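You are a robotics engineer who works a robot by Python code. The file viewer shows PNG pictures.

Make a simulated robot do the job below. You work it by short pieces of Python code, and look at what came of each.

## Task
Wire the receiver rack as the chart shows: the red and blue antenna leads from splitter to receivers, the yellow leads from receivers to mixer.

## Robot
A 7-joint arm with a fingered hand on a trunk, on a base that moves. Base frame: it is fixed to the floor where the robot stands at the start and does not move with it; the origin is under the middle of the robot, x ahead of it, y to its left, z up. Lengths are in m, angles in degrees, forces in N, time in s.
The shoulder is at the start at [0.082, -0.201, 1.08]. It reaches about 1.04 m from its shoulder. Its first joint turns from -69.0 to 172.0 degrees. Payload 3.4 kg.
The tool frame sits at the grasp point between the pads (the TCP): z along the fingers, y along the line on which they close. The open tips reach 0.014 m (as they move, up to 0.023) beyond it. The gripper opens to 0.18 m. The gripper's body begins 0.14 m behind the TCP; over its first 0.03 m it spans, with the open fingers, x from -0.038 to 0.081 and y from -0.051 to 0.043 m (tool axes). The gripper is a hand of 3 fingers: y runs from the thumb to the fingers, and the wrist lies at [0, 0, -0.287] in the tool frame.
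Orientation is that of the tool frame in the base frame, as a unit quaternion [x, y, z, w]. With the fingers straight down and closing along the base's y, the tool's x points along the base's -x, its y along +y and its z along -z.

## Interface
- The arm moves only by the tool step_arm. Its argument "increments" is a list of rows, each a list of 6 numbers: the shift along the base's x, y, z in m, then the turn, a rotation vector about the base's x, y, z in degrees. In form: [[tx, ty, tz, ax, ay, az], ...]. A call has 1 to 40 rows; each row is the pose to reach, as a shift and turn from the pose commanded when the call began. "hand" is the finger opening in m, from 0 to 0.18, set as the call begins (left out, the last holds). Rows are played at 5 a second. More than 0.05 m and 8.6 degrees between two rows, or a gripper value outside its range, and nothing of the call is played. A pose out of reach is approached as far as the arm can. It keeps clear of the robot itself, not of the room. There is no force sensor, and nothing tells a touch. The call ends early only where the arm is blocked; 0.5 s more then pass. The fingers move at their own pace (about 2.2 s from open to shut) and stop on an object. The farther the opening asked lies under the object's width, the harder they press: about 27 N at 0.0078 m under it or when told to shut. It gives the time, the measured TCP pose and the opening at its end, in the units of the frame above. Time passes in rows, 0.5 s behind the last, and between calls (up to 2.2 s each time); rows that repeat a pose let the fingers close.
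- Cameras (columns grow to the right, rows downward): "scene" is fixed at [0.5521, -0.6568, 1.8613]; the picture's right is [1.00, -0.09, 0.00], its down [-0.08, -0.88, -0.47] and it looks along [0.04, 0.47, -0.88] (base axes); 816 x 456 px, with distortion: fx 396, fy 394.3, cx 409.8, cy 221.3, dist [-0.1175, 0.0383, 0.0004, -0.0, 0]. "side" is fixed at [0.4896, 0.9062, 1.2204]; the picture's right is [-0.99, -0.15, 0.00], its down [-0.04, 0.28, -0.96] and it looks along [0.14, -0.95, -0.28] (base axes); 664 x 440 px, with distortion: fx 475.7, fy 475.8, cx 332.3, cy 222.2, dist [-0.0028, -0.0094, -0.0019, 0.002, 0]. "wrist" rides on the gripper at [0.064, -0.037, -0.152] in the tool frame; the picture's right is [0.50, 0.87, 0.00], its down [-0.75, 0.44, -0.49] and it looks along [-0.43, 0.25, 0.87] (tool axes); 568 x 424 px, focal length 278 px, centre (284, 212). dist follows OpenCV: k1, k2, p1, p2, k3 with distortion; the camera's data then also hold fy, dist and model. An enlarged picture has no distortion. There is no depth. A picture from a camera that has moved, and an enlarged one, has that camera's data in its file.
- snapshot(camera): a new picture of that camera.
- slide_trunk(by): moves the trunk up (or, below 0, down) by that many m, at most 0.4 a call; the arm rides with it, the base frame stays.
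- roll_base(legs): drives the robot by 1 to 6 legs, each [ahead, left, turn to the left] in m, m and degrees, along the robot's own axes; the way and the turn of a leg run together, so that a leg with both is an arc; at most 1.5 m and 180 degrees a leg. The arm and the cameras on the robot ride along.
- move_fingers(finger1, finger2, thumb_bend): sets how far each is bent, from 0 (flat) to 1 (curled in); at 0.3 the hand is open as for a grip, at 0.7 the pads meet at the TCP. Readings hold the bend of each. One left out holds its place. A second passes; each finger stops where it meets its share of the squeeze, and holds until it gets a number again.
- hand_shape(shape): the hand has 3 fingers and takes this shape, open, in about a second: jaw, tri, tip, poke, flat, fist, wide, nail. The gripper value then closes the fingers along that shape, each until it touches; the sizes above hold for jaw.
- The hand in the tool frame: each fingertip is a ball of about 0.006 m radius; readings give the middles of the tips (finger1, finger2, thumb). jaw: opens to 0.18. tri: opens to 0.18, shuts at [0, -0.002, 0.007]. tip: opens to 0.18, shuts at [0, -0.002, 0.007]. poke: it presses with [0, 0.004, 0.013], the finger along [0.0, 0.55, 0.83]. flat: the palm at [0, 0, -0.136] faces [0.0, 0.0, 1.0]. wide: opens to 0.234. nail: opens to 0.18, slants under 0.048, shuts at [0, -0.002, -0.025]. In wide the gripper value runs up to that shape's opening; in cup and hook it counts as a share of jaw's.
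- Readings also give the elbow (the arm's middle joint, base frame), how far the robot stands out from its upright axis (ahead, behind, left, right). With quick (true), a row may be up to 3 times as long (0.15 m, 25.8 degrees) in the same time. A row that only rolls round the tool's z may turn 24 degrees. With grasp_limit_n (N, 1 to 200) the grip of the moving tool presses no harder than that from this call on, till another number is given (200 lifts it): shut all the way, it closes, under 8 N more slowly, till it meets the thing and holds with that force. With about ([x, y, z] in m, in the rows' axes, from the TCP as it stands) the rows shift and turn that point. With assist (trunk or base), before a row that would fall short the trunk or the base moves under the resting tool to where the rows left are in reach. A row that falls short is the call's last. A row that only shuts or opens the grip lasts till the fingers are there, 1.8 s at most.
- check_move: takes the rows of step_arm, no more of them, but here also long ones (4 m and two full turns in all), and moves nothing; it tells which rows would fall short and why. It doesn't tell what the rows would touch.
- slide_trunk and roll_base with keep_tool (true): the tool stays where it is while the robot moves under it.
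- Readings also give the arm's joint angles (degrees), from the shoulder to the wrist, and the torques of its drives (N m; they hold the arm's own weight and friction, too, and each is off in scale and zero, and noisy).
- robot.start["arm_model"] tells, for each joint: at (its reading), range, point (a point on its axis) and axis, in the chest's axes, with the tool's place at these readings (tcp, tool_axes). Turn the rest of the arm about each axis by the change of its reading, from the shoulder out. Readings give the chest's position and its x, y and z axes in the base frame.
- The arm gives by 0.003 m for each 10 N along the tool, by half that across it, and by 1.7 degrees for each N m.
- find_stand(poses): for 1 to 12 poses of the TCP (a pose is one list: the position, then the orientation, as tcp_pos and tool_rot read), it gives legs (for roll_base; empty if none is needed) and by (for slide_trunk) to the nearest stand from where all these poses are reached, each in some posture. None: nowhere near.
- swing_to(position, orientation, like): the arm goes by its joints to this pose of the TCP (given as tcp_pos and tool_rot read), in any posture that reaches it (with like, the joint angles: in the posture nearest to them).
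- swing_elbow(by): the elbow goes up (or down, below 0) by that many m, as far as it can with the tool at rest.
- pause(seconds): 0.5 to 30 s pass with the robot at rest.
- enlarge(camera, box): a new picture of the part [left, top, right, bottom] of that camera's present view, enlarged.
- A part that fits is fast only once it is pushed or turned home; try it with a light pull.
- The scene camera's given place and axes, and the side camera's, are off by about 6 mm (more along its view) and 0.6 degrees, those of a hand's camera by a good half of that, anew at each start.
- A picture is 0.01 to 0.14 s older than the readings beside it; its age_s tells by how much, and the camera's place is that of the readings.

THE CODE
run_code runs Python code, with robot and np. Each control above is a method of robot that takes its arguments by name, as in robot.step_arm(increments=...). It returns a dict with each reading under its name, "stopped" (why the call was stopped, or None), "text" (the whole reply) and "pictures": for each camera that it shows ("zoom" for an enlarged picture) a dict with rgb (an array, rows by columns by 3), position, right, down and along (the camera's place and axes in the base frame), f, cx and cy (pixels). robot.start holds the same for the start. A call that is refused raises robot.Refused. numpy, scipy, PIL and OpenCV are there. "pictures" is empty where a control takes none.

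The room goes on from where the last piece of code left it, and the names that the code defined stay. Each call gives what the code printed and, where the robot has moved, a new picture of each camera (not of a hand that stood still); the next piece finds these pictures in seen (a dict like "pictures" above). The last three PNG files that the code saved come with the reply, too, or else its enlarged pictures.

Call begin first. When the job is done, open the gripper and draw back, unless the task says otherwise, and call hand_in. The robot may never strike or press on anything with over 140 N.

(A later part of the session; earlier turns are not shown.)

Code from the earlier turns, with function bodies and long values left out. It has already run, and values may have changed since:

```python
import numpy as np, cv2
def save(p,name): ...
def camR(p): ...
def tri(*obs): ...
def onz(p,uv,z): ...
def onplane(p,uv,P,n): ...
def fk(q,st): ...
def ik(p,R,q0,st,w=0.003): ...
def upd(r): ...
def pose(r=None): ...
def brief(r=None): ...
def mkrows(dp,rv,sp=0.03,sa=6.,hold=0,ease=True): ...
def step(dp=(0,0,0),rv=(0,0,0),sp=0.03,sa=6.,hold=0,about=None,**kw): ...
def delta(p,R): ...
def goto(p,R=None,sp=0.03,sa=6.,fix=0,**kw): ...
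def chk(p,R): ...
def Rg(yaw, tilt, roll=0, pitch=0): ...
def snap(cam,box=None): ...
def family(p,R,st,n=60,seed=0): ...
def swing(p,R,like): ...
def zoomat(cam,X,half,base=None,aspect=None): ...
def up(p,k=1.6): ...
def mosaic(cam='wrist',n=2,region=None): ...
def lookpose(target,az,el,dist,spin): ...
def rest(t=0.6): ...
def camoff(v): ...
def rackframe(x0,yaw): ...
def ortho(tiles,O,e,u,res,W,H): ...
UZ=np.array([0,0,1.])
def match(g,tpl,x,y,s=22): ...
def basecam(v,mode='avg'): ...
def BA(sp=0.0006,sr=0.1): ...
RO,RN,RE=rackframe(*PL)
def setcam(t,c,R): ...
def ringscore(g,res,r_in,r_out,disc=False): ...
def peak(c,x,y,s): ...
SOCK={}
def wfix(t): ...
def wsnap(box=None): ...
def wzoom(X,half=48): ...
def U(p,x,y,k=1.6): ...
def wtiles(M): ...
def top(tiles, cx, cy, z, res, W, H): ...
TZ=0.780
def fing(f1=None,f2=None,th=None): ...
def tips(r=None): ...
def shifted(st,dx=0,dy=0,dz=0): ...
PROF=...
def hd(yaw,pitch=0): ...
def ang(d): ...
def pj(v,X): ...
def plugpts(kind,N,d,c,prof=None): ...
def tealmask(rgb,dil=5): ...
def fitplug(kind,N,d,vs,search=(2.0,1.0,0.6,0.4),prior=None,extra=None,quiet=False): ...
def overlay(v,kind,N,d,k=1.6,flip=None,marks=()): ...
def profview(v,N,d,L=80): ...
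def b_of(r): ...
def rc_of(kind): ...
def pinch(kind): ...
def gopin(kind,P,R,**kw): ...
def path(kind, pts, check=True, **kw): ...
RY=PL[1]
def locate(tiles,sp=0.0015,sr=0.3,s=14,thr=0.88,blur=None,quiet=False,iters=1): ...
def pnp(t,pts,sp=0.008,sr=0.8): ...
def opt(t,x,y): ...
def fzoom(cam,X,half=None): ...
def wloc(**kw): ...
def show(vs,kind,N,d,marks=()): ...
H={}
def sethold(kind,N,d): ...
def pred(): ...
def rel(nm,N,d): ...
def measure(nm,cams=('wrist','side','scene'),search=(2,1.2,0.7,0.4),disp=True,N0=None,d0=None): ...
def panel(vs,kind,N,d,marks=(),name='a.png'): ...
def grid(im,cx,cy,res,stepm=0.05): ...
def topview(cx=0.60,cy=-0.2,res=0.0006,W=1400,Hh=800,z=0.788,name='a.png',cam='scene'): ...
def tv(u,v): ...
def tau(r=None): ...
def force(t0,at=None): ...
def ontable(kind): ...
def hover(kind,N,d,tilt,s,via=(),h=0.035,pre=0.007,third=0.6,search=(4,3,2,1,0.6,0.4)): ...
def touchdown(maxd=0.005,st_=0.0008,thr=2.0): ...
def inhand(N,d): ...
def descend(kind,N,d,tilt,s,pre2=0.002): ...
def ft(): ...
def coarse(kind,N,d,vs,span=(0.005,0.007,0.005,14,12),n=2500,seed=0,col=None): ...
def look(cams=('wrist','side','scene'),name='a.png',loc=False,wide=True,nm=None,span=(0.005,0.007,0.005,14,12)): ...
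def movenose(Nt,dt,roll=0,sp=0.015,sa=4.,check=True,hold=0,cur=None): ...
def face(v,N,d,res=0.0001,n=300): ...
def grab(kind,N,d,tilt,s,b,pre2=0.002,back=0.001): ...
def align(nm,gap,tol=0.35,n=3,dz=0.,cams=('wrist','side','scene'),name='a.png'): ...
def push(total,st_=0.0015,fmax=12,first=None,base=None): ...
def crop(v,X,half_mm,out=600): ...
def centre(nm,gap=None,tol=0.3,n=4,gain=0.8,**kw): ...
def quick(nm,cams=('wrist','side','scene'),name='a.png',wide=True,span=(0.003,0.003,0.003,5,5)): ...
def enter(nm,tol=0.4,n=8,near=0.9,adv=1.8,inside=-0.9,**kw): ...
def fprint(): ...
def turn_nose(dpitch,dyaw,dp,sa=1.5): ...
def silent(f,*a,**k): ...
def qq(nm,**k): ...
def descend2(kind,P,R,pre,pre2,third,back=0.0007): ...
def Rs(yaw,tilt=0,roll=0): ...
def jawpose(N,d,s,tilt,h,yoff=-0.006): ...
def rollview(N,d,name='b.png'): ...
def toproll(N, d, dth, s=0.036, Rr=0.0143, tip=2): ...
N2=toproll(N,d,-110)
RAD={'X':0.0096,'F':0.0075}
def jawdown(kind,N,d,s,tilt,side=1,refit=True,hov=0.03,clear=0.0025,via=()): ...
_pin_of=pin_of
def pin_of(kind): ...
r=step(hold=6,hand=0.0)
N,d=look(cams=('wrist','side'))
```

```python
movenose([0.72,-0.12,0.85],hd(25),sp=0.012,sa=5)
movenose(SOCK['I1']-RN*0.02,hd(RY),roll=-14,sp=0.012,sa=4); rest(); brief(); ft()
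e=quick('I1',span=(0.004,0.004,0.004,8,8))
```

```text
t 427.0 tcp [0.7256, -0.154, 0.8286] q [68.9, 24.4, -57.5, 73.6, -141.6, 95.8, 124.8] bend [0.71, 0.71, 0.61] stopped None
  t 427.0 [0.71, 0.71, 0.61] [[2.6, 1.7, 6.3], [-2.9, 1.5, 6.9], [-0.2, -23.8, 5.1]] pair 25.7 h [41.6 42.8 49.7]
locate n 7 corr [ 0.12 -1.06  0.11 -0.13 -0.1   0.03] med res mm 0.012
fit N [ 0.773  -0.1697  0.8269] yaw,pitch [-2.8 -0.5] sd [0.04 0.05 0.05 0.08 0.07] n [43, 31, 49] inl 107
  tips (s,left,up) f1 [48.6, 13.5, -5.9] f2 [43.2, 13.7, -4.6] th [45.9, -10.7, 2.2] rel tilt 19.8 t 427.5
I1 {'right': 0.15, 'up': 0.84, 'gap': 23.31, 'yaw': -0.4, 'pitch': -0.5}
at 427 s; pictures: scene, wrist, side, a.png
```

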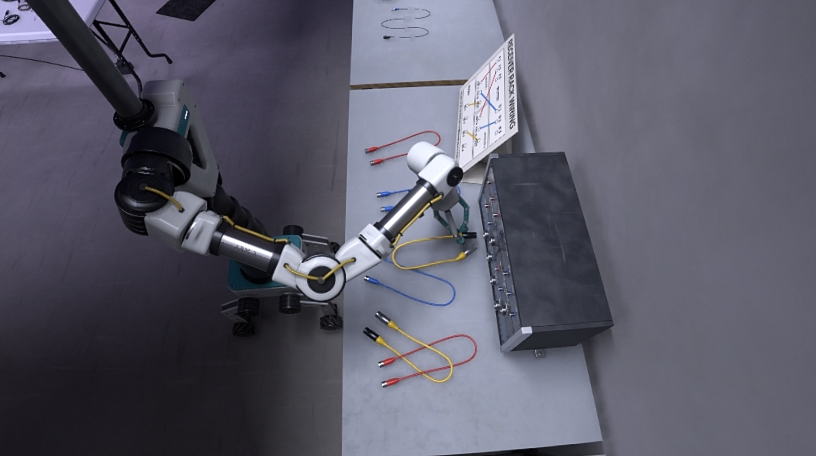

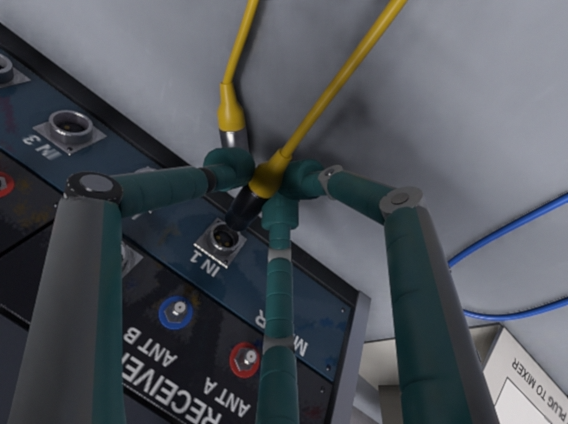

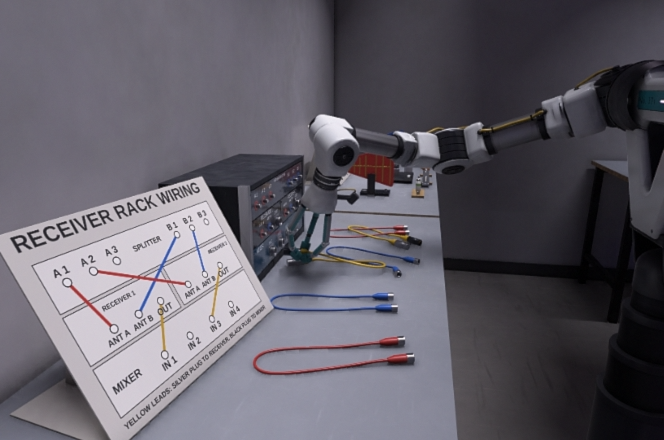

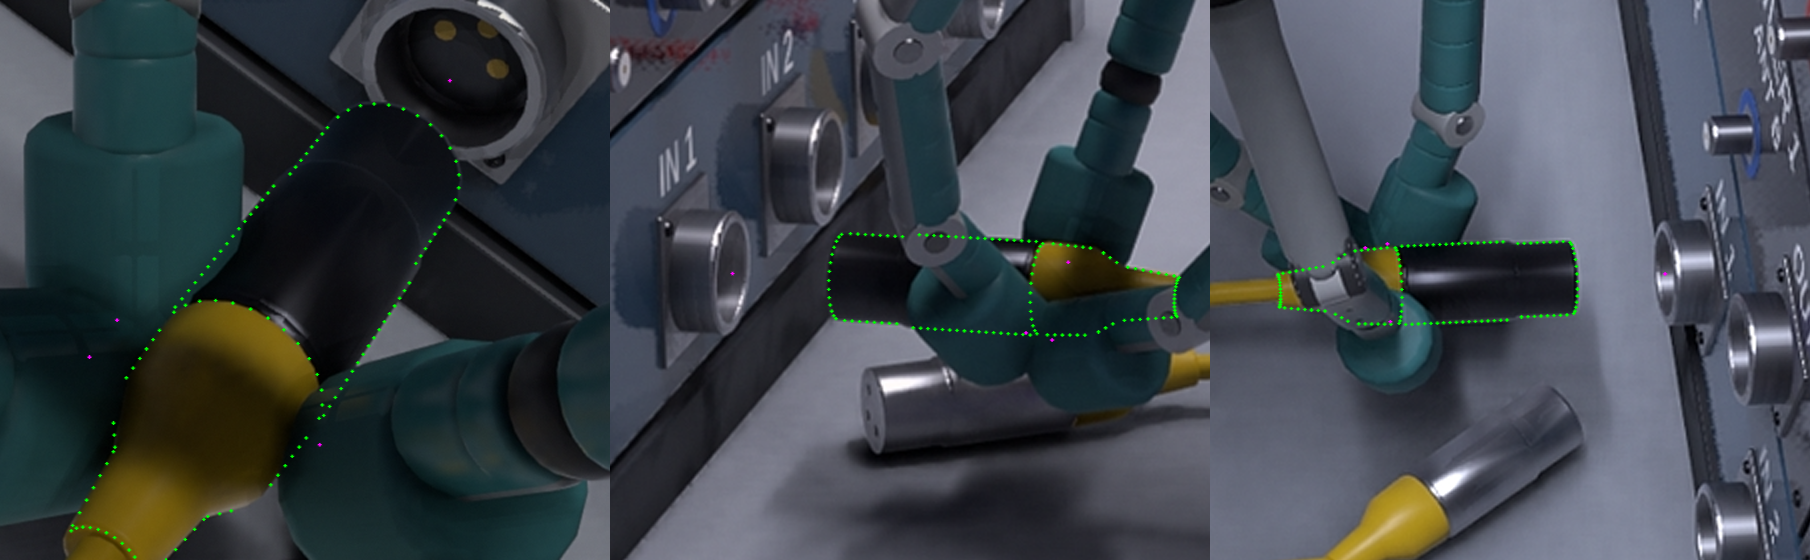

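```python
def poke(nm,tol=0.3,n=6,over=0.0015,aim=(0,0)):
    e=rel(nm,*H['last']);stroke=e['gap']*1e-3+over;lat=(RE*(aim[0]-e['right'])+UZ*(aim[1]-e['up']))*1e-3
    for i in range(n):
        step(RN*stroke*0.4+lat,sp=0.0015,hold=0);H['t0']=tau()
        step(RN*stroke*0.6,sp=0.0015,hold=2);F=silent(fprint);sethold(H['kind'],SOCK[nm]+RN*0.0003,hd(RY));print('poke',i,F.round(1),end='');e=qq(nm)
        if e['gap']<-1.0: print('ENTERED');break
        if np.hypot(e['right']-aim[0],e['up']-aim[1])<tol or i==n-1: break
        lat=(RE*(aim[0]-e['right'])+UZ*(aim[1]-e['up']))*1e-3*0.8
        step(-RN*stroke,sp=0.003,hold=0)
    return e
movenose(SOCK['I1']-RN*0.004,hd(RY),sp=0.005,sa=2,hold=2,cur=H['last']); e=qq('I1')
e=poke('I1')
```

```text
{'right': 0.6, 'up': 1.01, 'gap': 3.9, 'yaw': -0.6, 'pitch': 0.5} [46, 36, 53] inl 107 | s  [48.0
poke 0 [ 3.   0.7 -0.5]    {'right': -0.67, 'up': -0.14, 'gap': -0.35, 'yaw': -0.0, 'pitch': 1.0} [46, 19, 45] inl 87 | s  [48.8
poke 1 [3.2 0.9 0.4]    {'right': -0.96, 'up': -0.18, 'gap': -0.25, 'yaw': 0.1, 'pitch': 0.8} [41, 23, 39] inl 76 | s  [48.2
poke 2 [3.  0.6 0.9]    {'right': 0.06, 'up': -0.13, 'gap': -0.17, 'yaw': 0.3, 'pitch': 0.8} [39, 26, 42] inl 92 | s  [48.7
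at 440 s; pictures: scene, wrist, side, a.png
```

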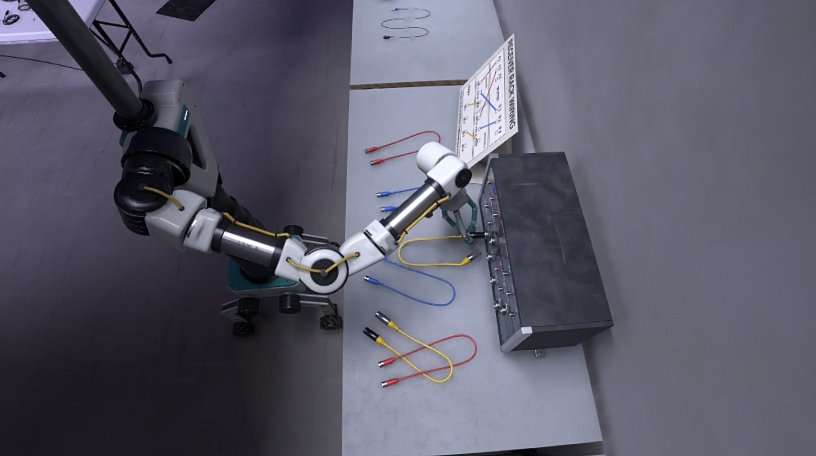

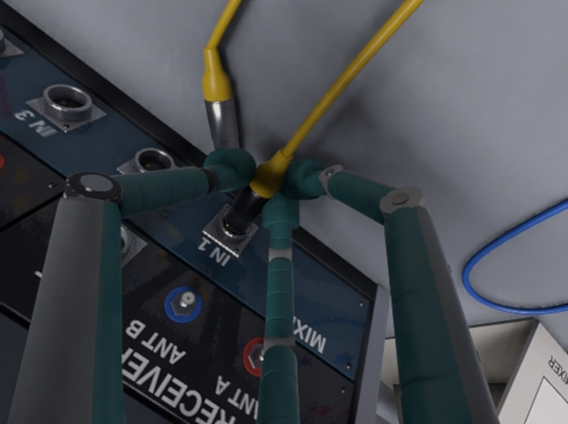

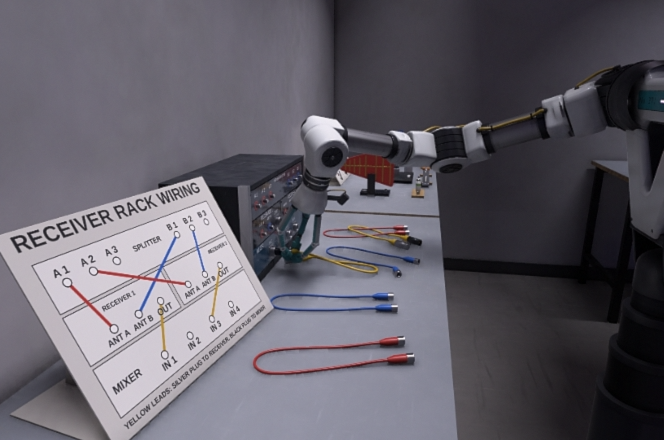

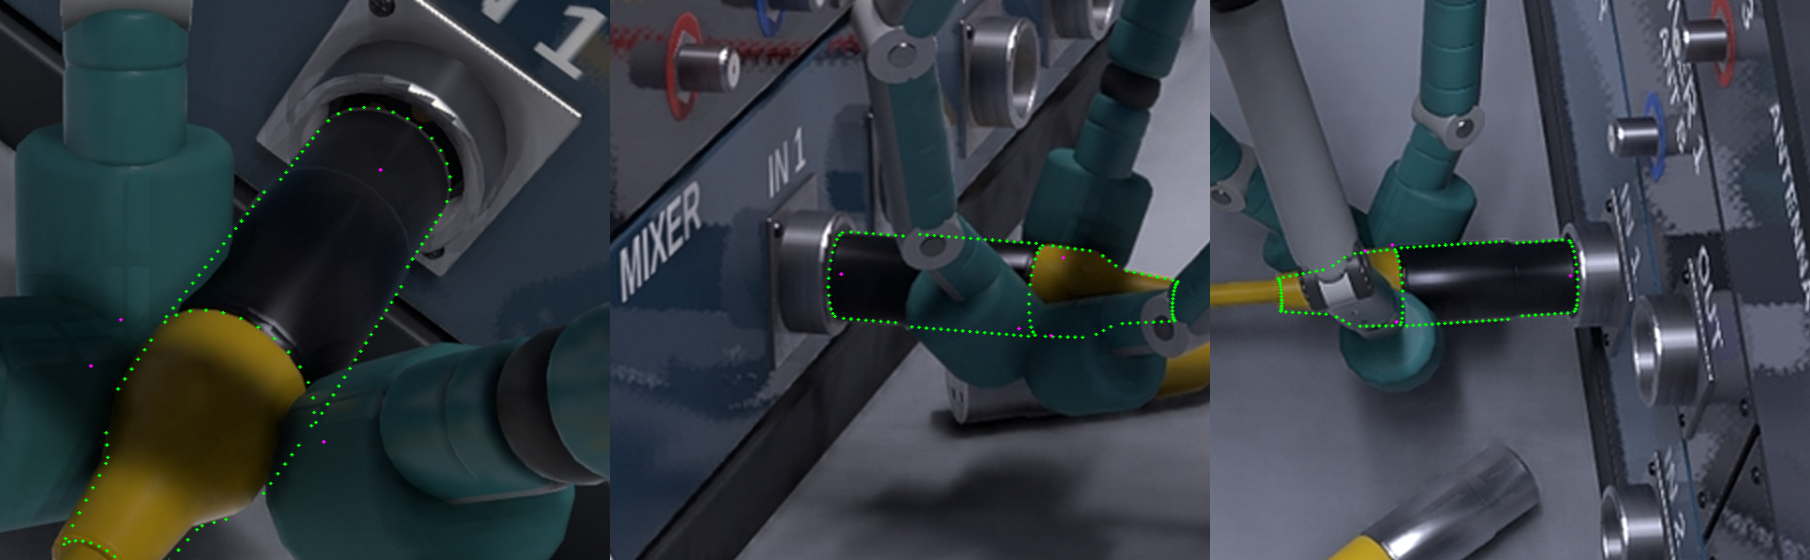

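```python
def press(nm,n=6,st_=0.002,fmax=20,goal=-7.5):
    for i in range(n):
        N,d=H['last'];step(RN*st_,sp=0.001,hold=1);F=silent(fprint);print('press',i,F.round(1),end='')
        sethold(H['kind'],N+RN*st_*0.6,d);e=qq(nm,span=(0.005,0.002,0.002,5,5))
        if F[0]>fmax or e['gap']<goal: break
    return e
e=press('I1')
```

```text
press 0 [6.3 1.  0.9]    {'right': 0.14, 'up': -0.23, 'gap': -0.16, 'yaw': 0.0, 'pitch': 0.1} [40, 37, 42] inl 91 | s  [48.5
press 1 [13.3  2.   3.3]    {'right': 0.09, 'up': -0.3, 'gap': -0.27, 'yaw': 0.4, 'pitch': 0.4} [41, 32, 40] inl 96 | s  [47.8
press 2 [15.4  2.1  2.6]    {'right': 0.11, 'up': -0.23, 'gap': -0.22, 'yaw': 0.1, 'pitch': 0.1} [45, 28, 44] inl 89 | s  [47.4
press 3 [21.2  3.3  4.5]    {'right': 0.13, 'up': -0.33, 'gap': -0.2, 'yaw': 0.4, 'pitch': 0.7} [39, 25, 37] inl 86 | s  [48.3
at 447 s; pictures: scene, wrist, side, a.png
```

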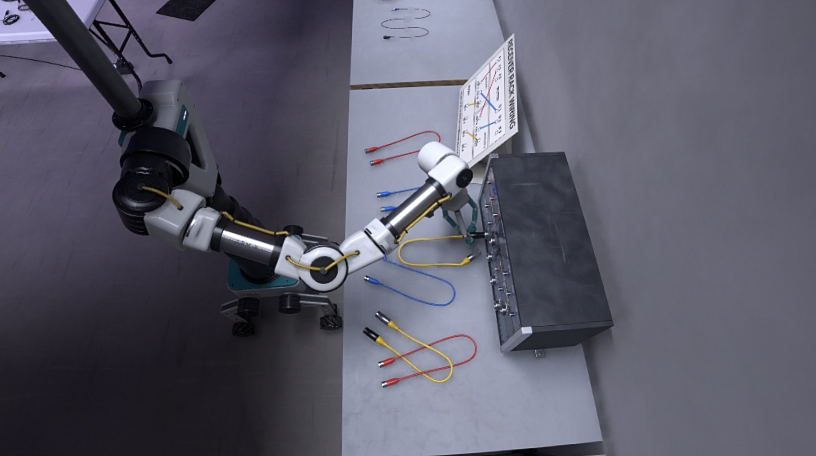

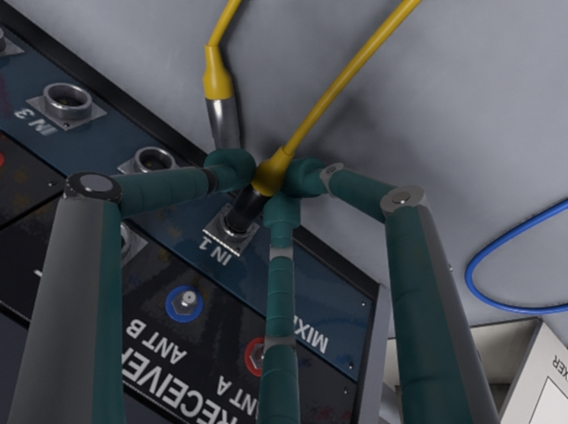

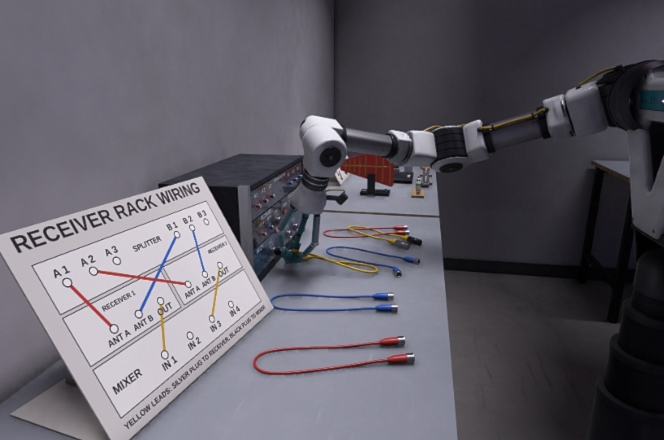

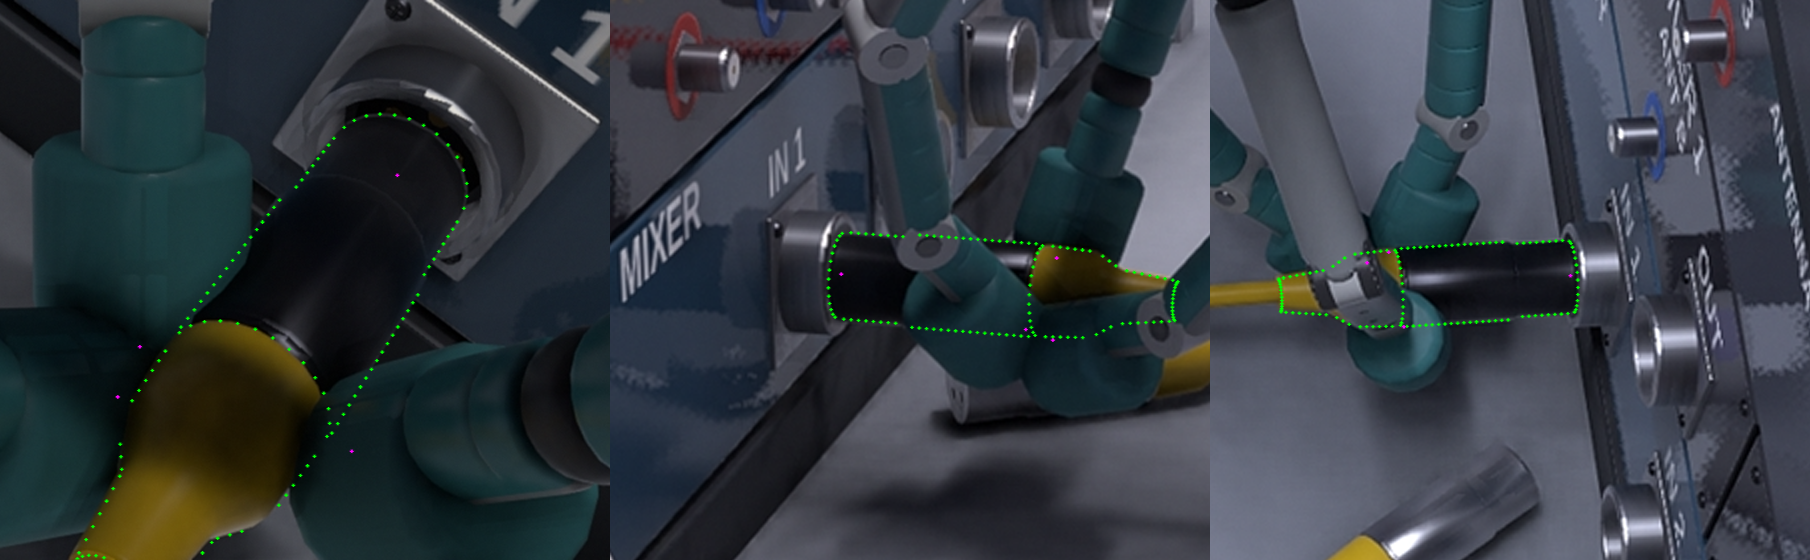

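```python
step(-RN*0.013,sp=0.003,hold=2); sethold('X',SOCK['I1']-RN*0.003,hd(RY)); e=qq('I1')
c,R=H['vs'][0]['position'],camR(H['vs'][0])
z=setcam(wzoom(SOCK['R1B'],47),c,R)
def rings(im,rs,ppm):
    im=(255*(im/255.)**0.7).astype(np.uint8).copy();c0=im.shape[0]//2
    for rr in rs:
        for a in range(0,360,45): cv2.circle(im,(int(c0+rr*ppm*np.cos(np.radians(a))),int(c0+rr*ppm*np.sin(np.radians(a)))),1,(0,255,0) if rr%5 else (255,0,0),-1)
    return im
a=rings(ortho([z],SOCK['R1B'],RE,UZ,0.00004,640,640),(3,4,5,6,7,8,9,10),25)
save(a,'b.png')
save(snap('side',[345,240,455,313]),'c.png')
```

```text
{'right': 0.48, 'up': -0.1, 'gap': 3.98, 'yaw': 0.8, 'pitch': 1.0} [44, 31, 52] inl 96 | s  [49.3
at 449 s; pictures: scene, wrist, side, a.png, b.png, c.png
```

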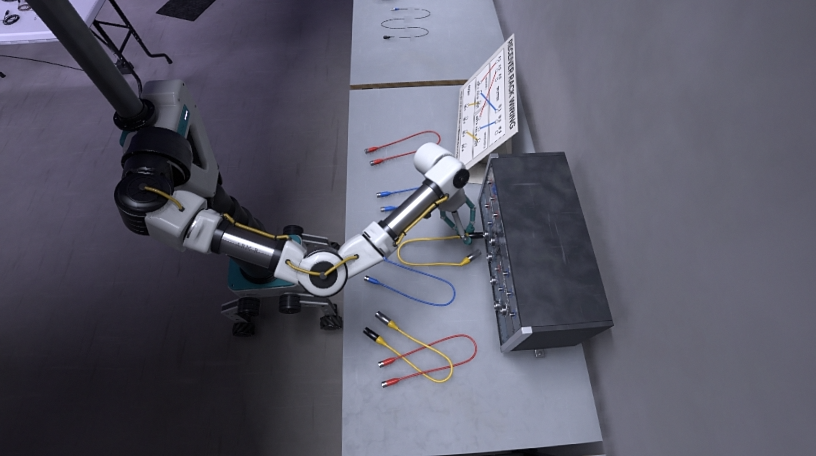

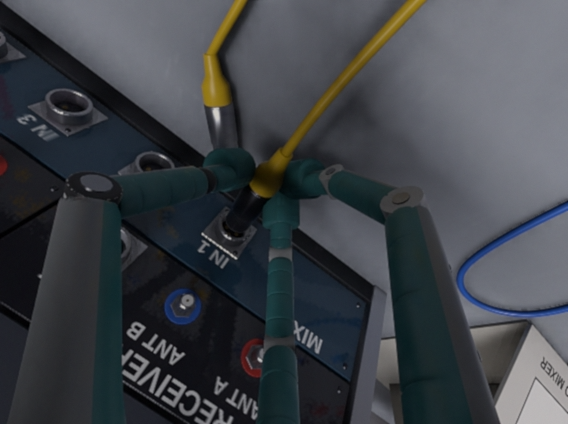

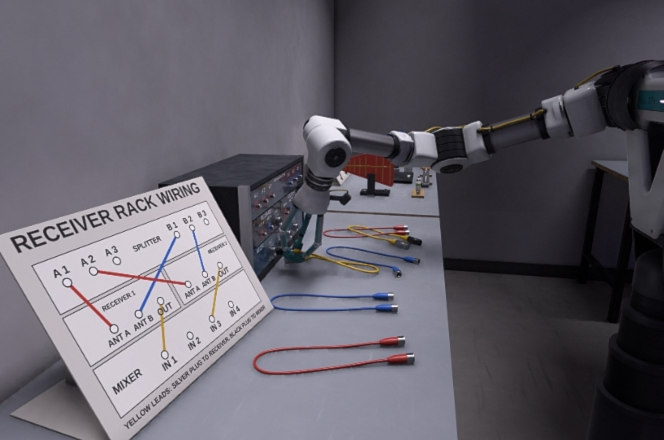

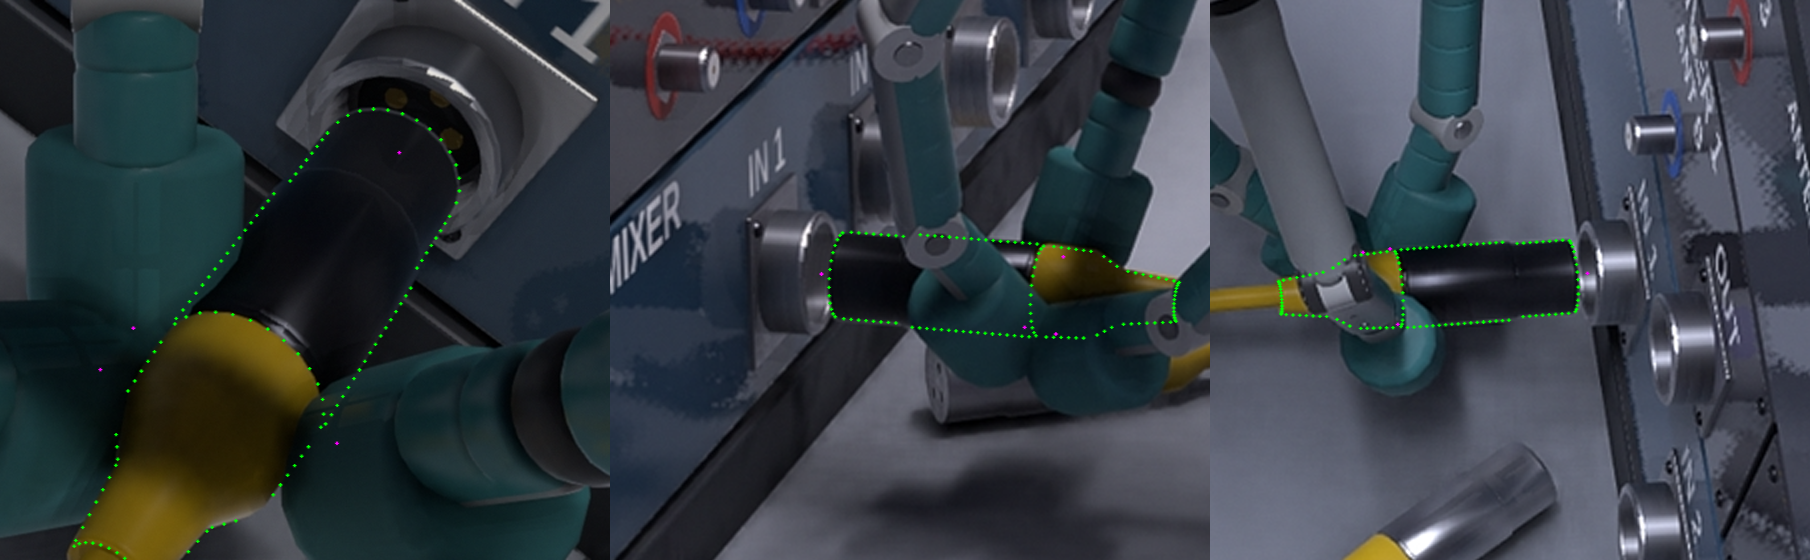

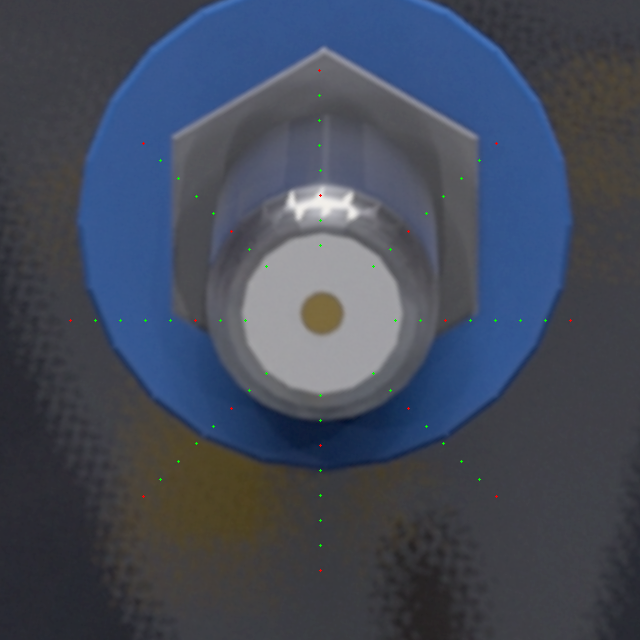

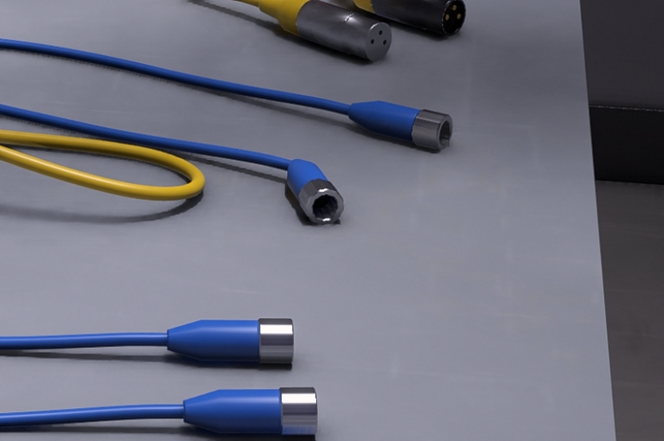

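```python
e=qq('I1')
save(snap('scene'),'b.png')
```

```text
{'right': 0.33, 'up': 0.08, 'gap': 3.98, 'yaw': 0.8, 'pitch': 1.1} [48, 34, 50] inl 97 | s  [49.2
at 450 s; pictures: scene, wrist, side, a.png, b.png
```

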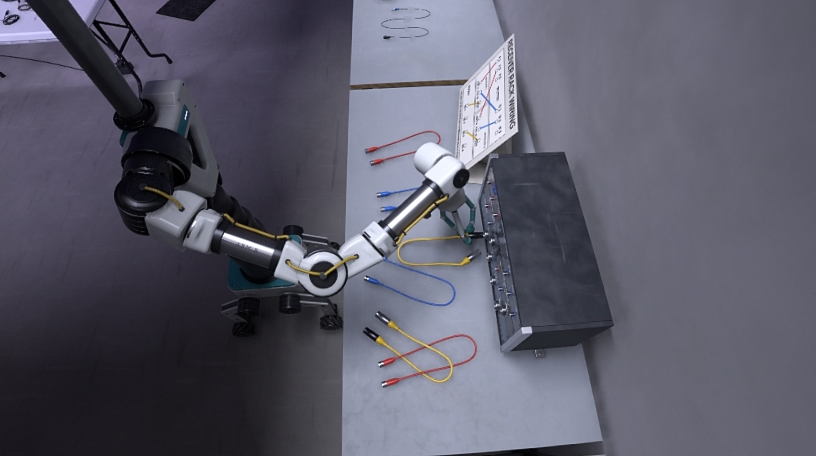

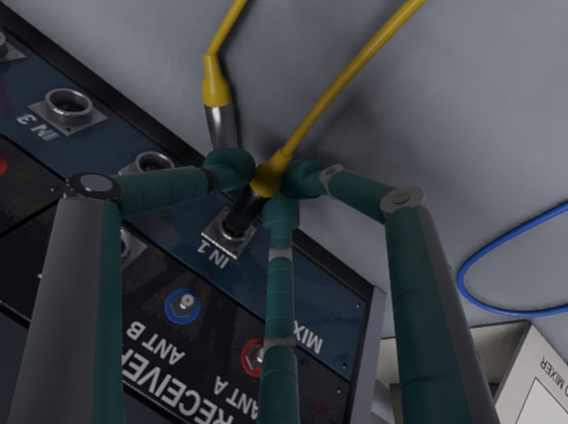

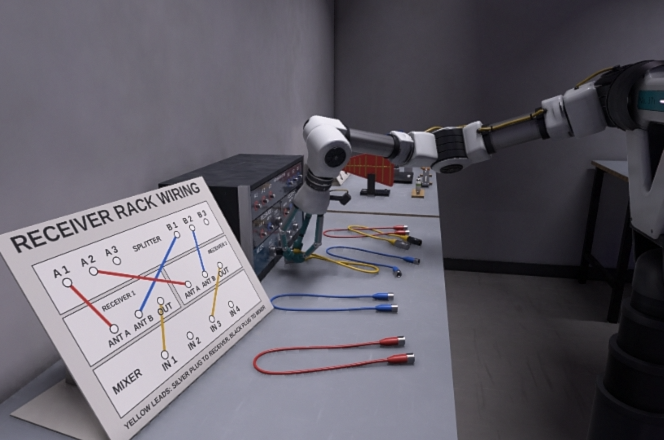

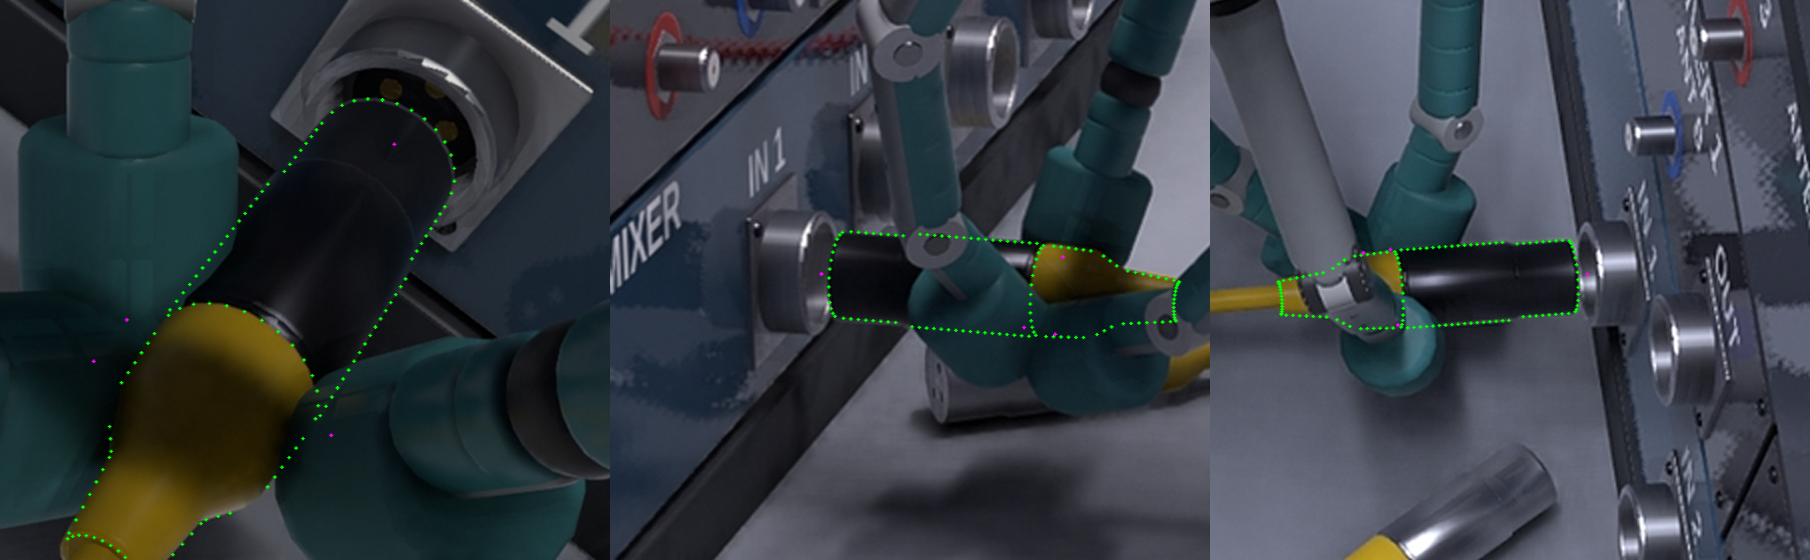

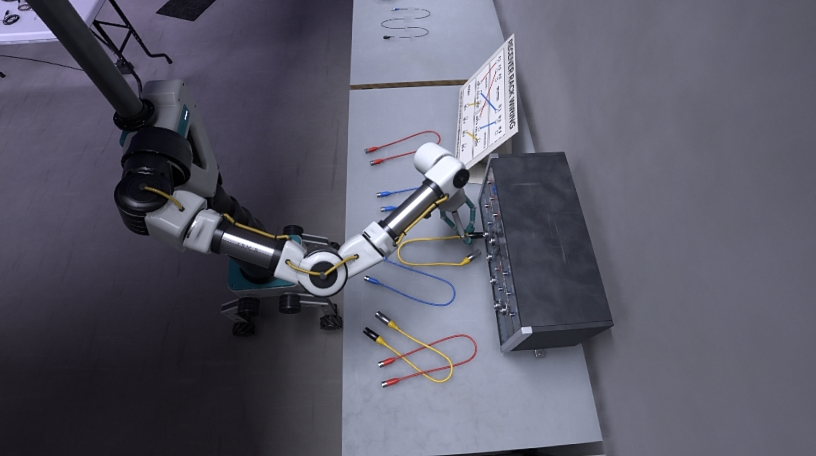

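```python
import time
def spiral(r0,r1,turns=4.75,per=8,adv=0.,ph0=0.,sg=1):
    n=int(round(turns*per));rows=[]
    for k in range(n):
        f=k/(n-1);r=(r0+(r1-r0)*f)*1e-3;ph=ph0+sg*2*np.pi*k/per
        rows.append([float(x) for x in RE*r*np.cos(ph)+UZ*r*np.sin(ph)+RN*adv*1e-3*f]+[0,0,0])
    rows+=[[float(x) for x in RN*adv*1e-3]+[0,0,0]]*(40-n)
    r=upd(robot.step_arm(increments=rows[:40]))
    if r.get('stopped'): print('STOPPED',r['stopped'])
    return r
t=time.time()
step(RN*0.003-RE*0.0003,sp=0.0015);H['t0']=tau();p00=pose()[0]
step(RN*0.0025,sp=0.001,hold=1);fprint();print((pose()[0]-p00)@RN*1e3)
spiral(1.8,0.6);fprint();print((pose()[0]-p00)@RN*1e3,time.time()-t)
sethold(H['kind'],SOCK['I1']+RN*0.0003,hd(RY));e=qq('I1');print(time.time()-t)
```

```text
F(back,right,up) [ 2.3  0.  -0.4] [[0.0039, 0.002, 0.0055], [-0.0008, -0.0232, 0.0049]]
2.5769412822286824
   F(back,right,up) [ 4.1  0.9 -0.4] [[0.0039, 0.002, 0.0055], [-0.0008, -0.0232, 0.0049]]
2.768445406003814 11.898298263549805
    {'right': -0.87, 'up': -0.29, 'gap': -0.06, 'yaw': 0.8, 'pitch': 0.2} [48, 31, 44] inl 93 | s  [47.5
32.91638684272766
at 462 s; pictures: scene, wrist, side, a.png
```

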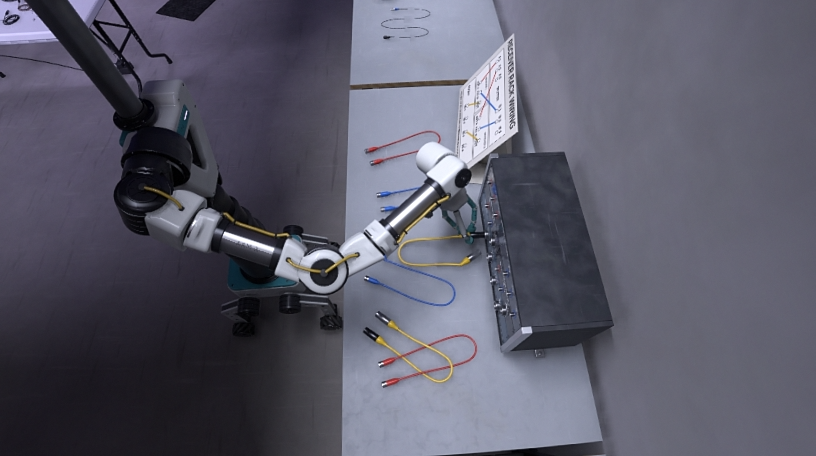

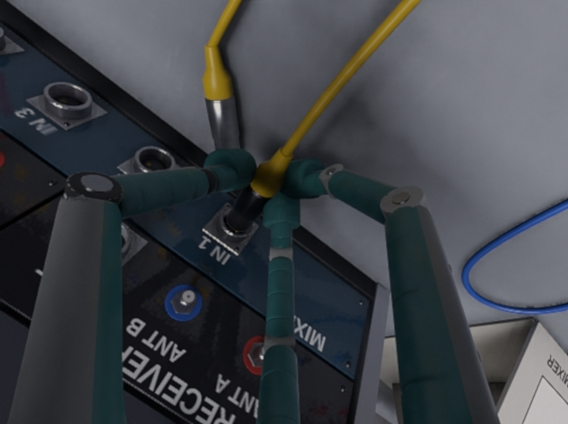

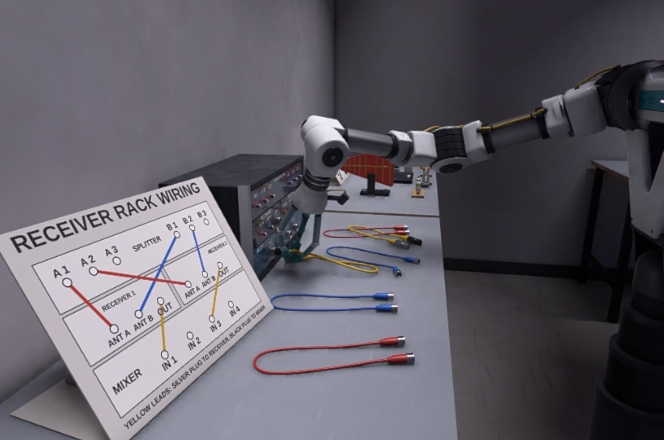

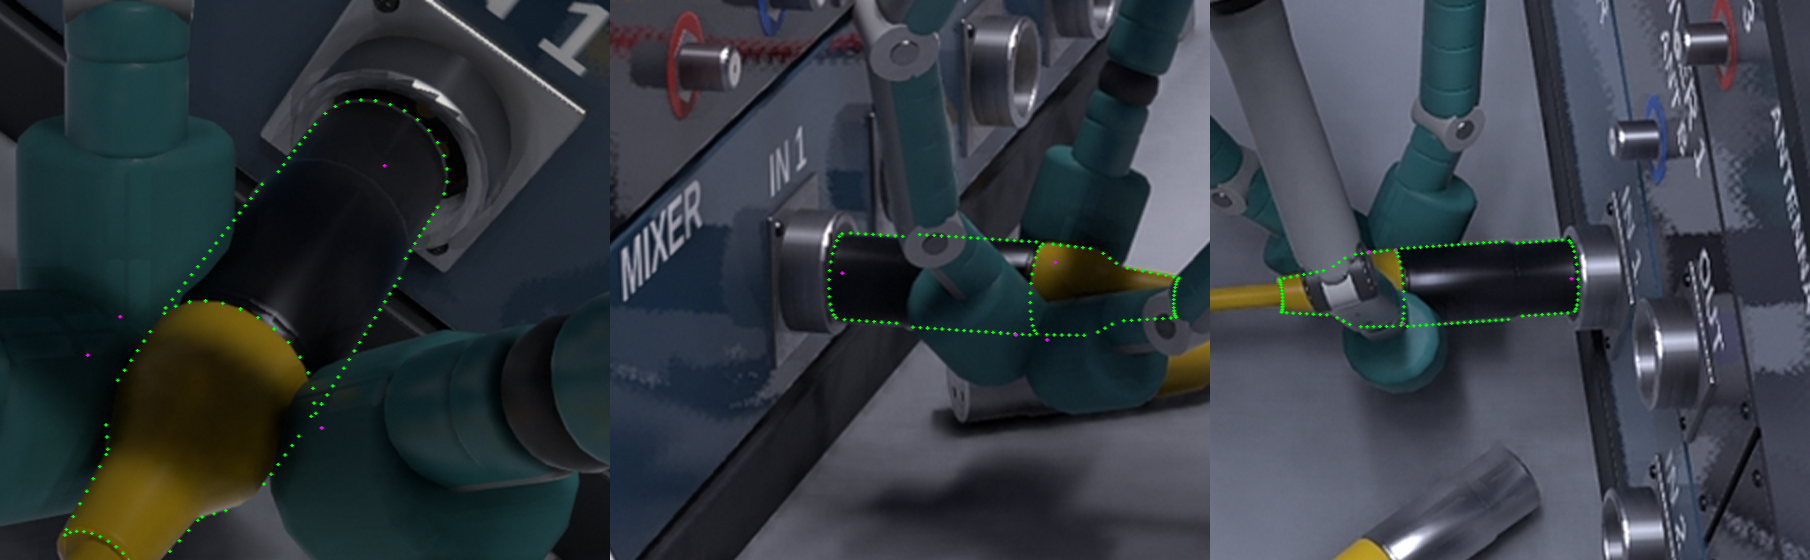

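```python
step(RE*0.0008+UZ*0.0004,hold=1)
for r0,r1 in [(3.0,2.0),(2.0,1.2),(1.2,0.3)]:
    spiral(r0,r1);fprint();print('adv',round((pose()[0]-p00)@RN*1e3,2),round((pose()[0]-p00)@RE*1e3,2),round((pose()[0]-p00)[2]*1e3,2))
sethold(H['kind'],SOCK['I1']+RN*0.0003,hd(RY));e=qq('I1')
```

```text
F(back,right,up) [ 2.4  0.2 -0.8] [[0.0039, 0.002, 0.0055], [-0.0008, -0.0232, 0.0049]]
adv 2.79 -0.42 -1.2
   F(back,right,up) [ 3.2  0.1 -0.5] [[0.0039, 0.002, 0.0055], [-0.0008, -0.0232, 0.0049]]
adv 2.89 -0.32 -1.2
   F(back,right,up) [4.1 0.4 0.4] [[0.0039, 0.002, 0.0055], [-0.0008, -0.0232, 0.0049]]
adv 2.89 -0.22 -1.7
    {'right': -0.66, 'up': -0.83, 'gap': -0.12, 'yaw': 1.4, 'pitch': -0.3} [44, 32, 40] inl 94 | s  [47.3
at 487 s; pictures: scene, wrist, side, a.png
```

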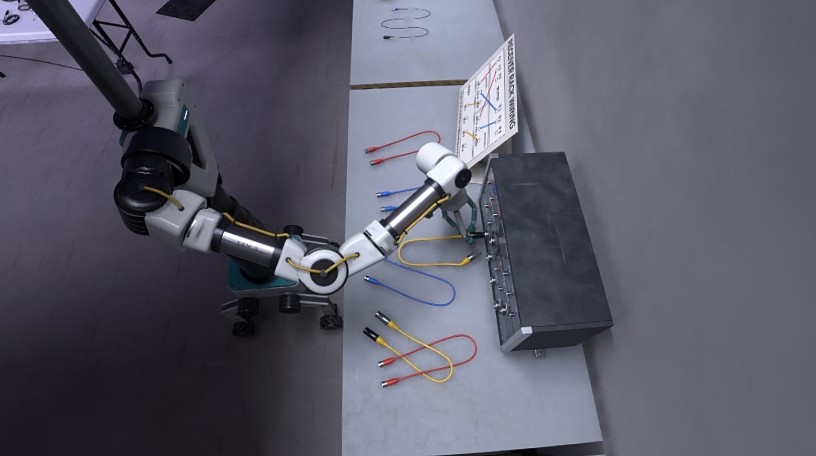

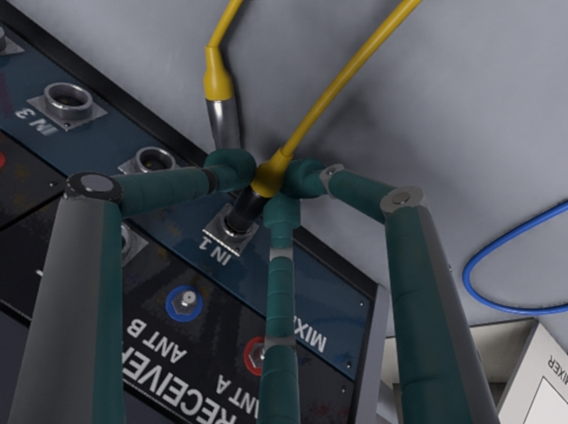

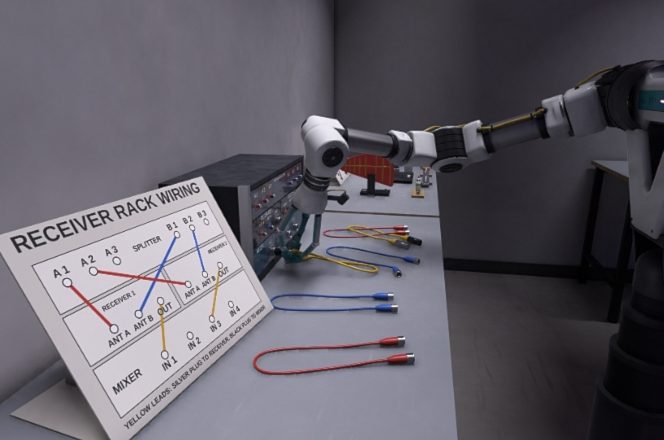

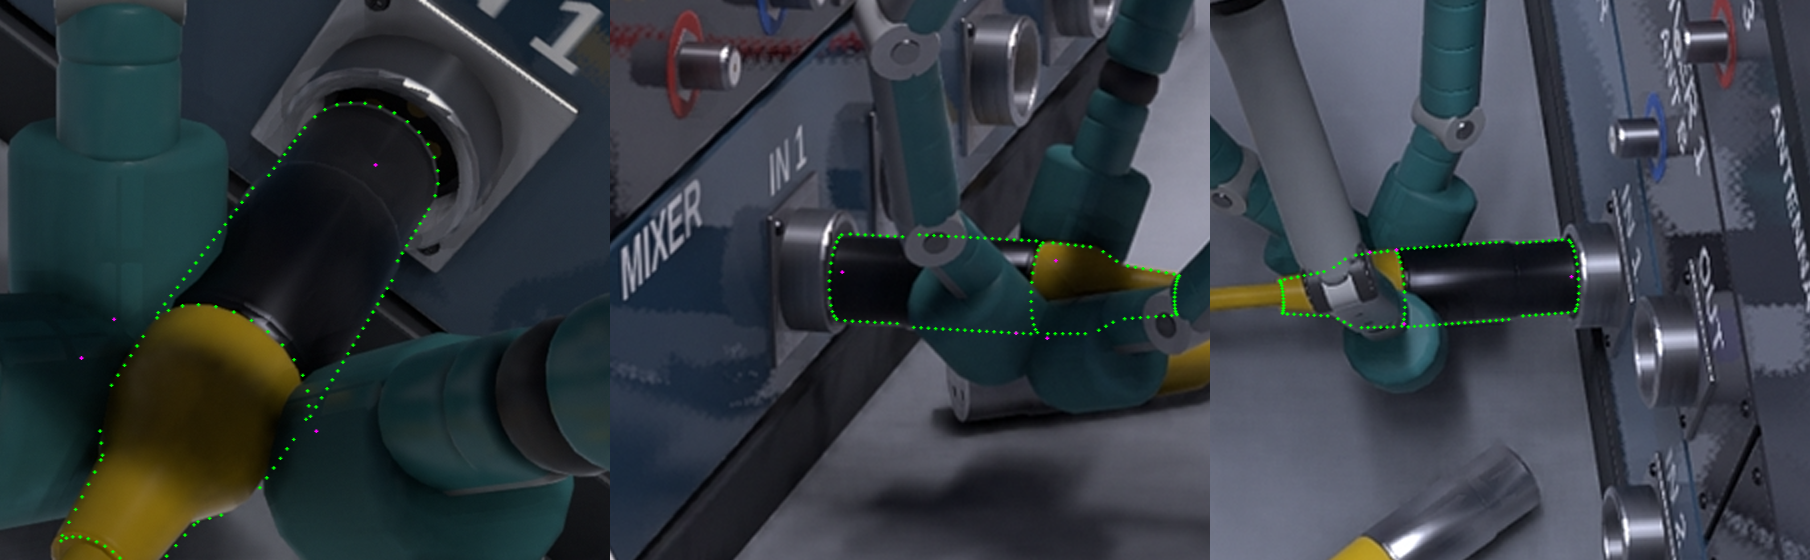

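```python
def at():
    p=pose()[0]-p00;return np.array([p@RN,p@RE,p[2]])*1e3
for nm_,dp in [('right',RE*0.003),('up',UZ*0.003),('left',-RE*0.004),('down',-UZ*0.004)]:
    step(dp,sp=0.001,hold=1);F=silent(fprint);print(nm_,'F',F.round(1),'tcp',at().round(2),end='')
    e=qq('I1',wide=False)
```

```text
right F [ 2.9 -1.1 -0.7] tcp [1.64 3.23 0.  ]    {'right': 0.92, 'up': 1.69, 'gap': 0.1, 'yaw': 2.4, 'pitch': 1.3} [21, 19, 44] inl 63 | s  [48.8
up F [ 1.9 -1.2 -1.8] tcp [2.61 2.49 2.3 ]    {'right': -0.54, 'up': 1.93, 'gap': -0.14, 'yaw': 3.3, 'pitch': -1.2} [29, 26, 39] inl 78 | s  [47.6
left F [ 1.9  0.7 -1.3] tcp [2.52 0.4  2.7 ]    {'right': -0.52, 'up': -0.19, 'gap': -0.3, 'yaw': 0.8, 'pitch': -3.6} [47, 22, 49] inl 93 | s  [48.1
down F [2.9 0.9 0.6] tcp [ 1.74  0.83 -0.8 ]    {'right': -0.52, 'up': -0.5, 'gap': -0.15, 'yaw': 0.5, 'pitch': 0.1} [44, 28, 44] inl 83 | s  [48.9
at 495 s; pictures: scene, wrist, side, a.png
```

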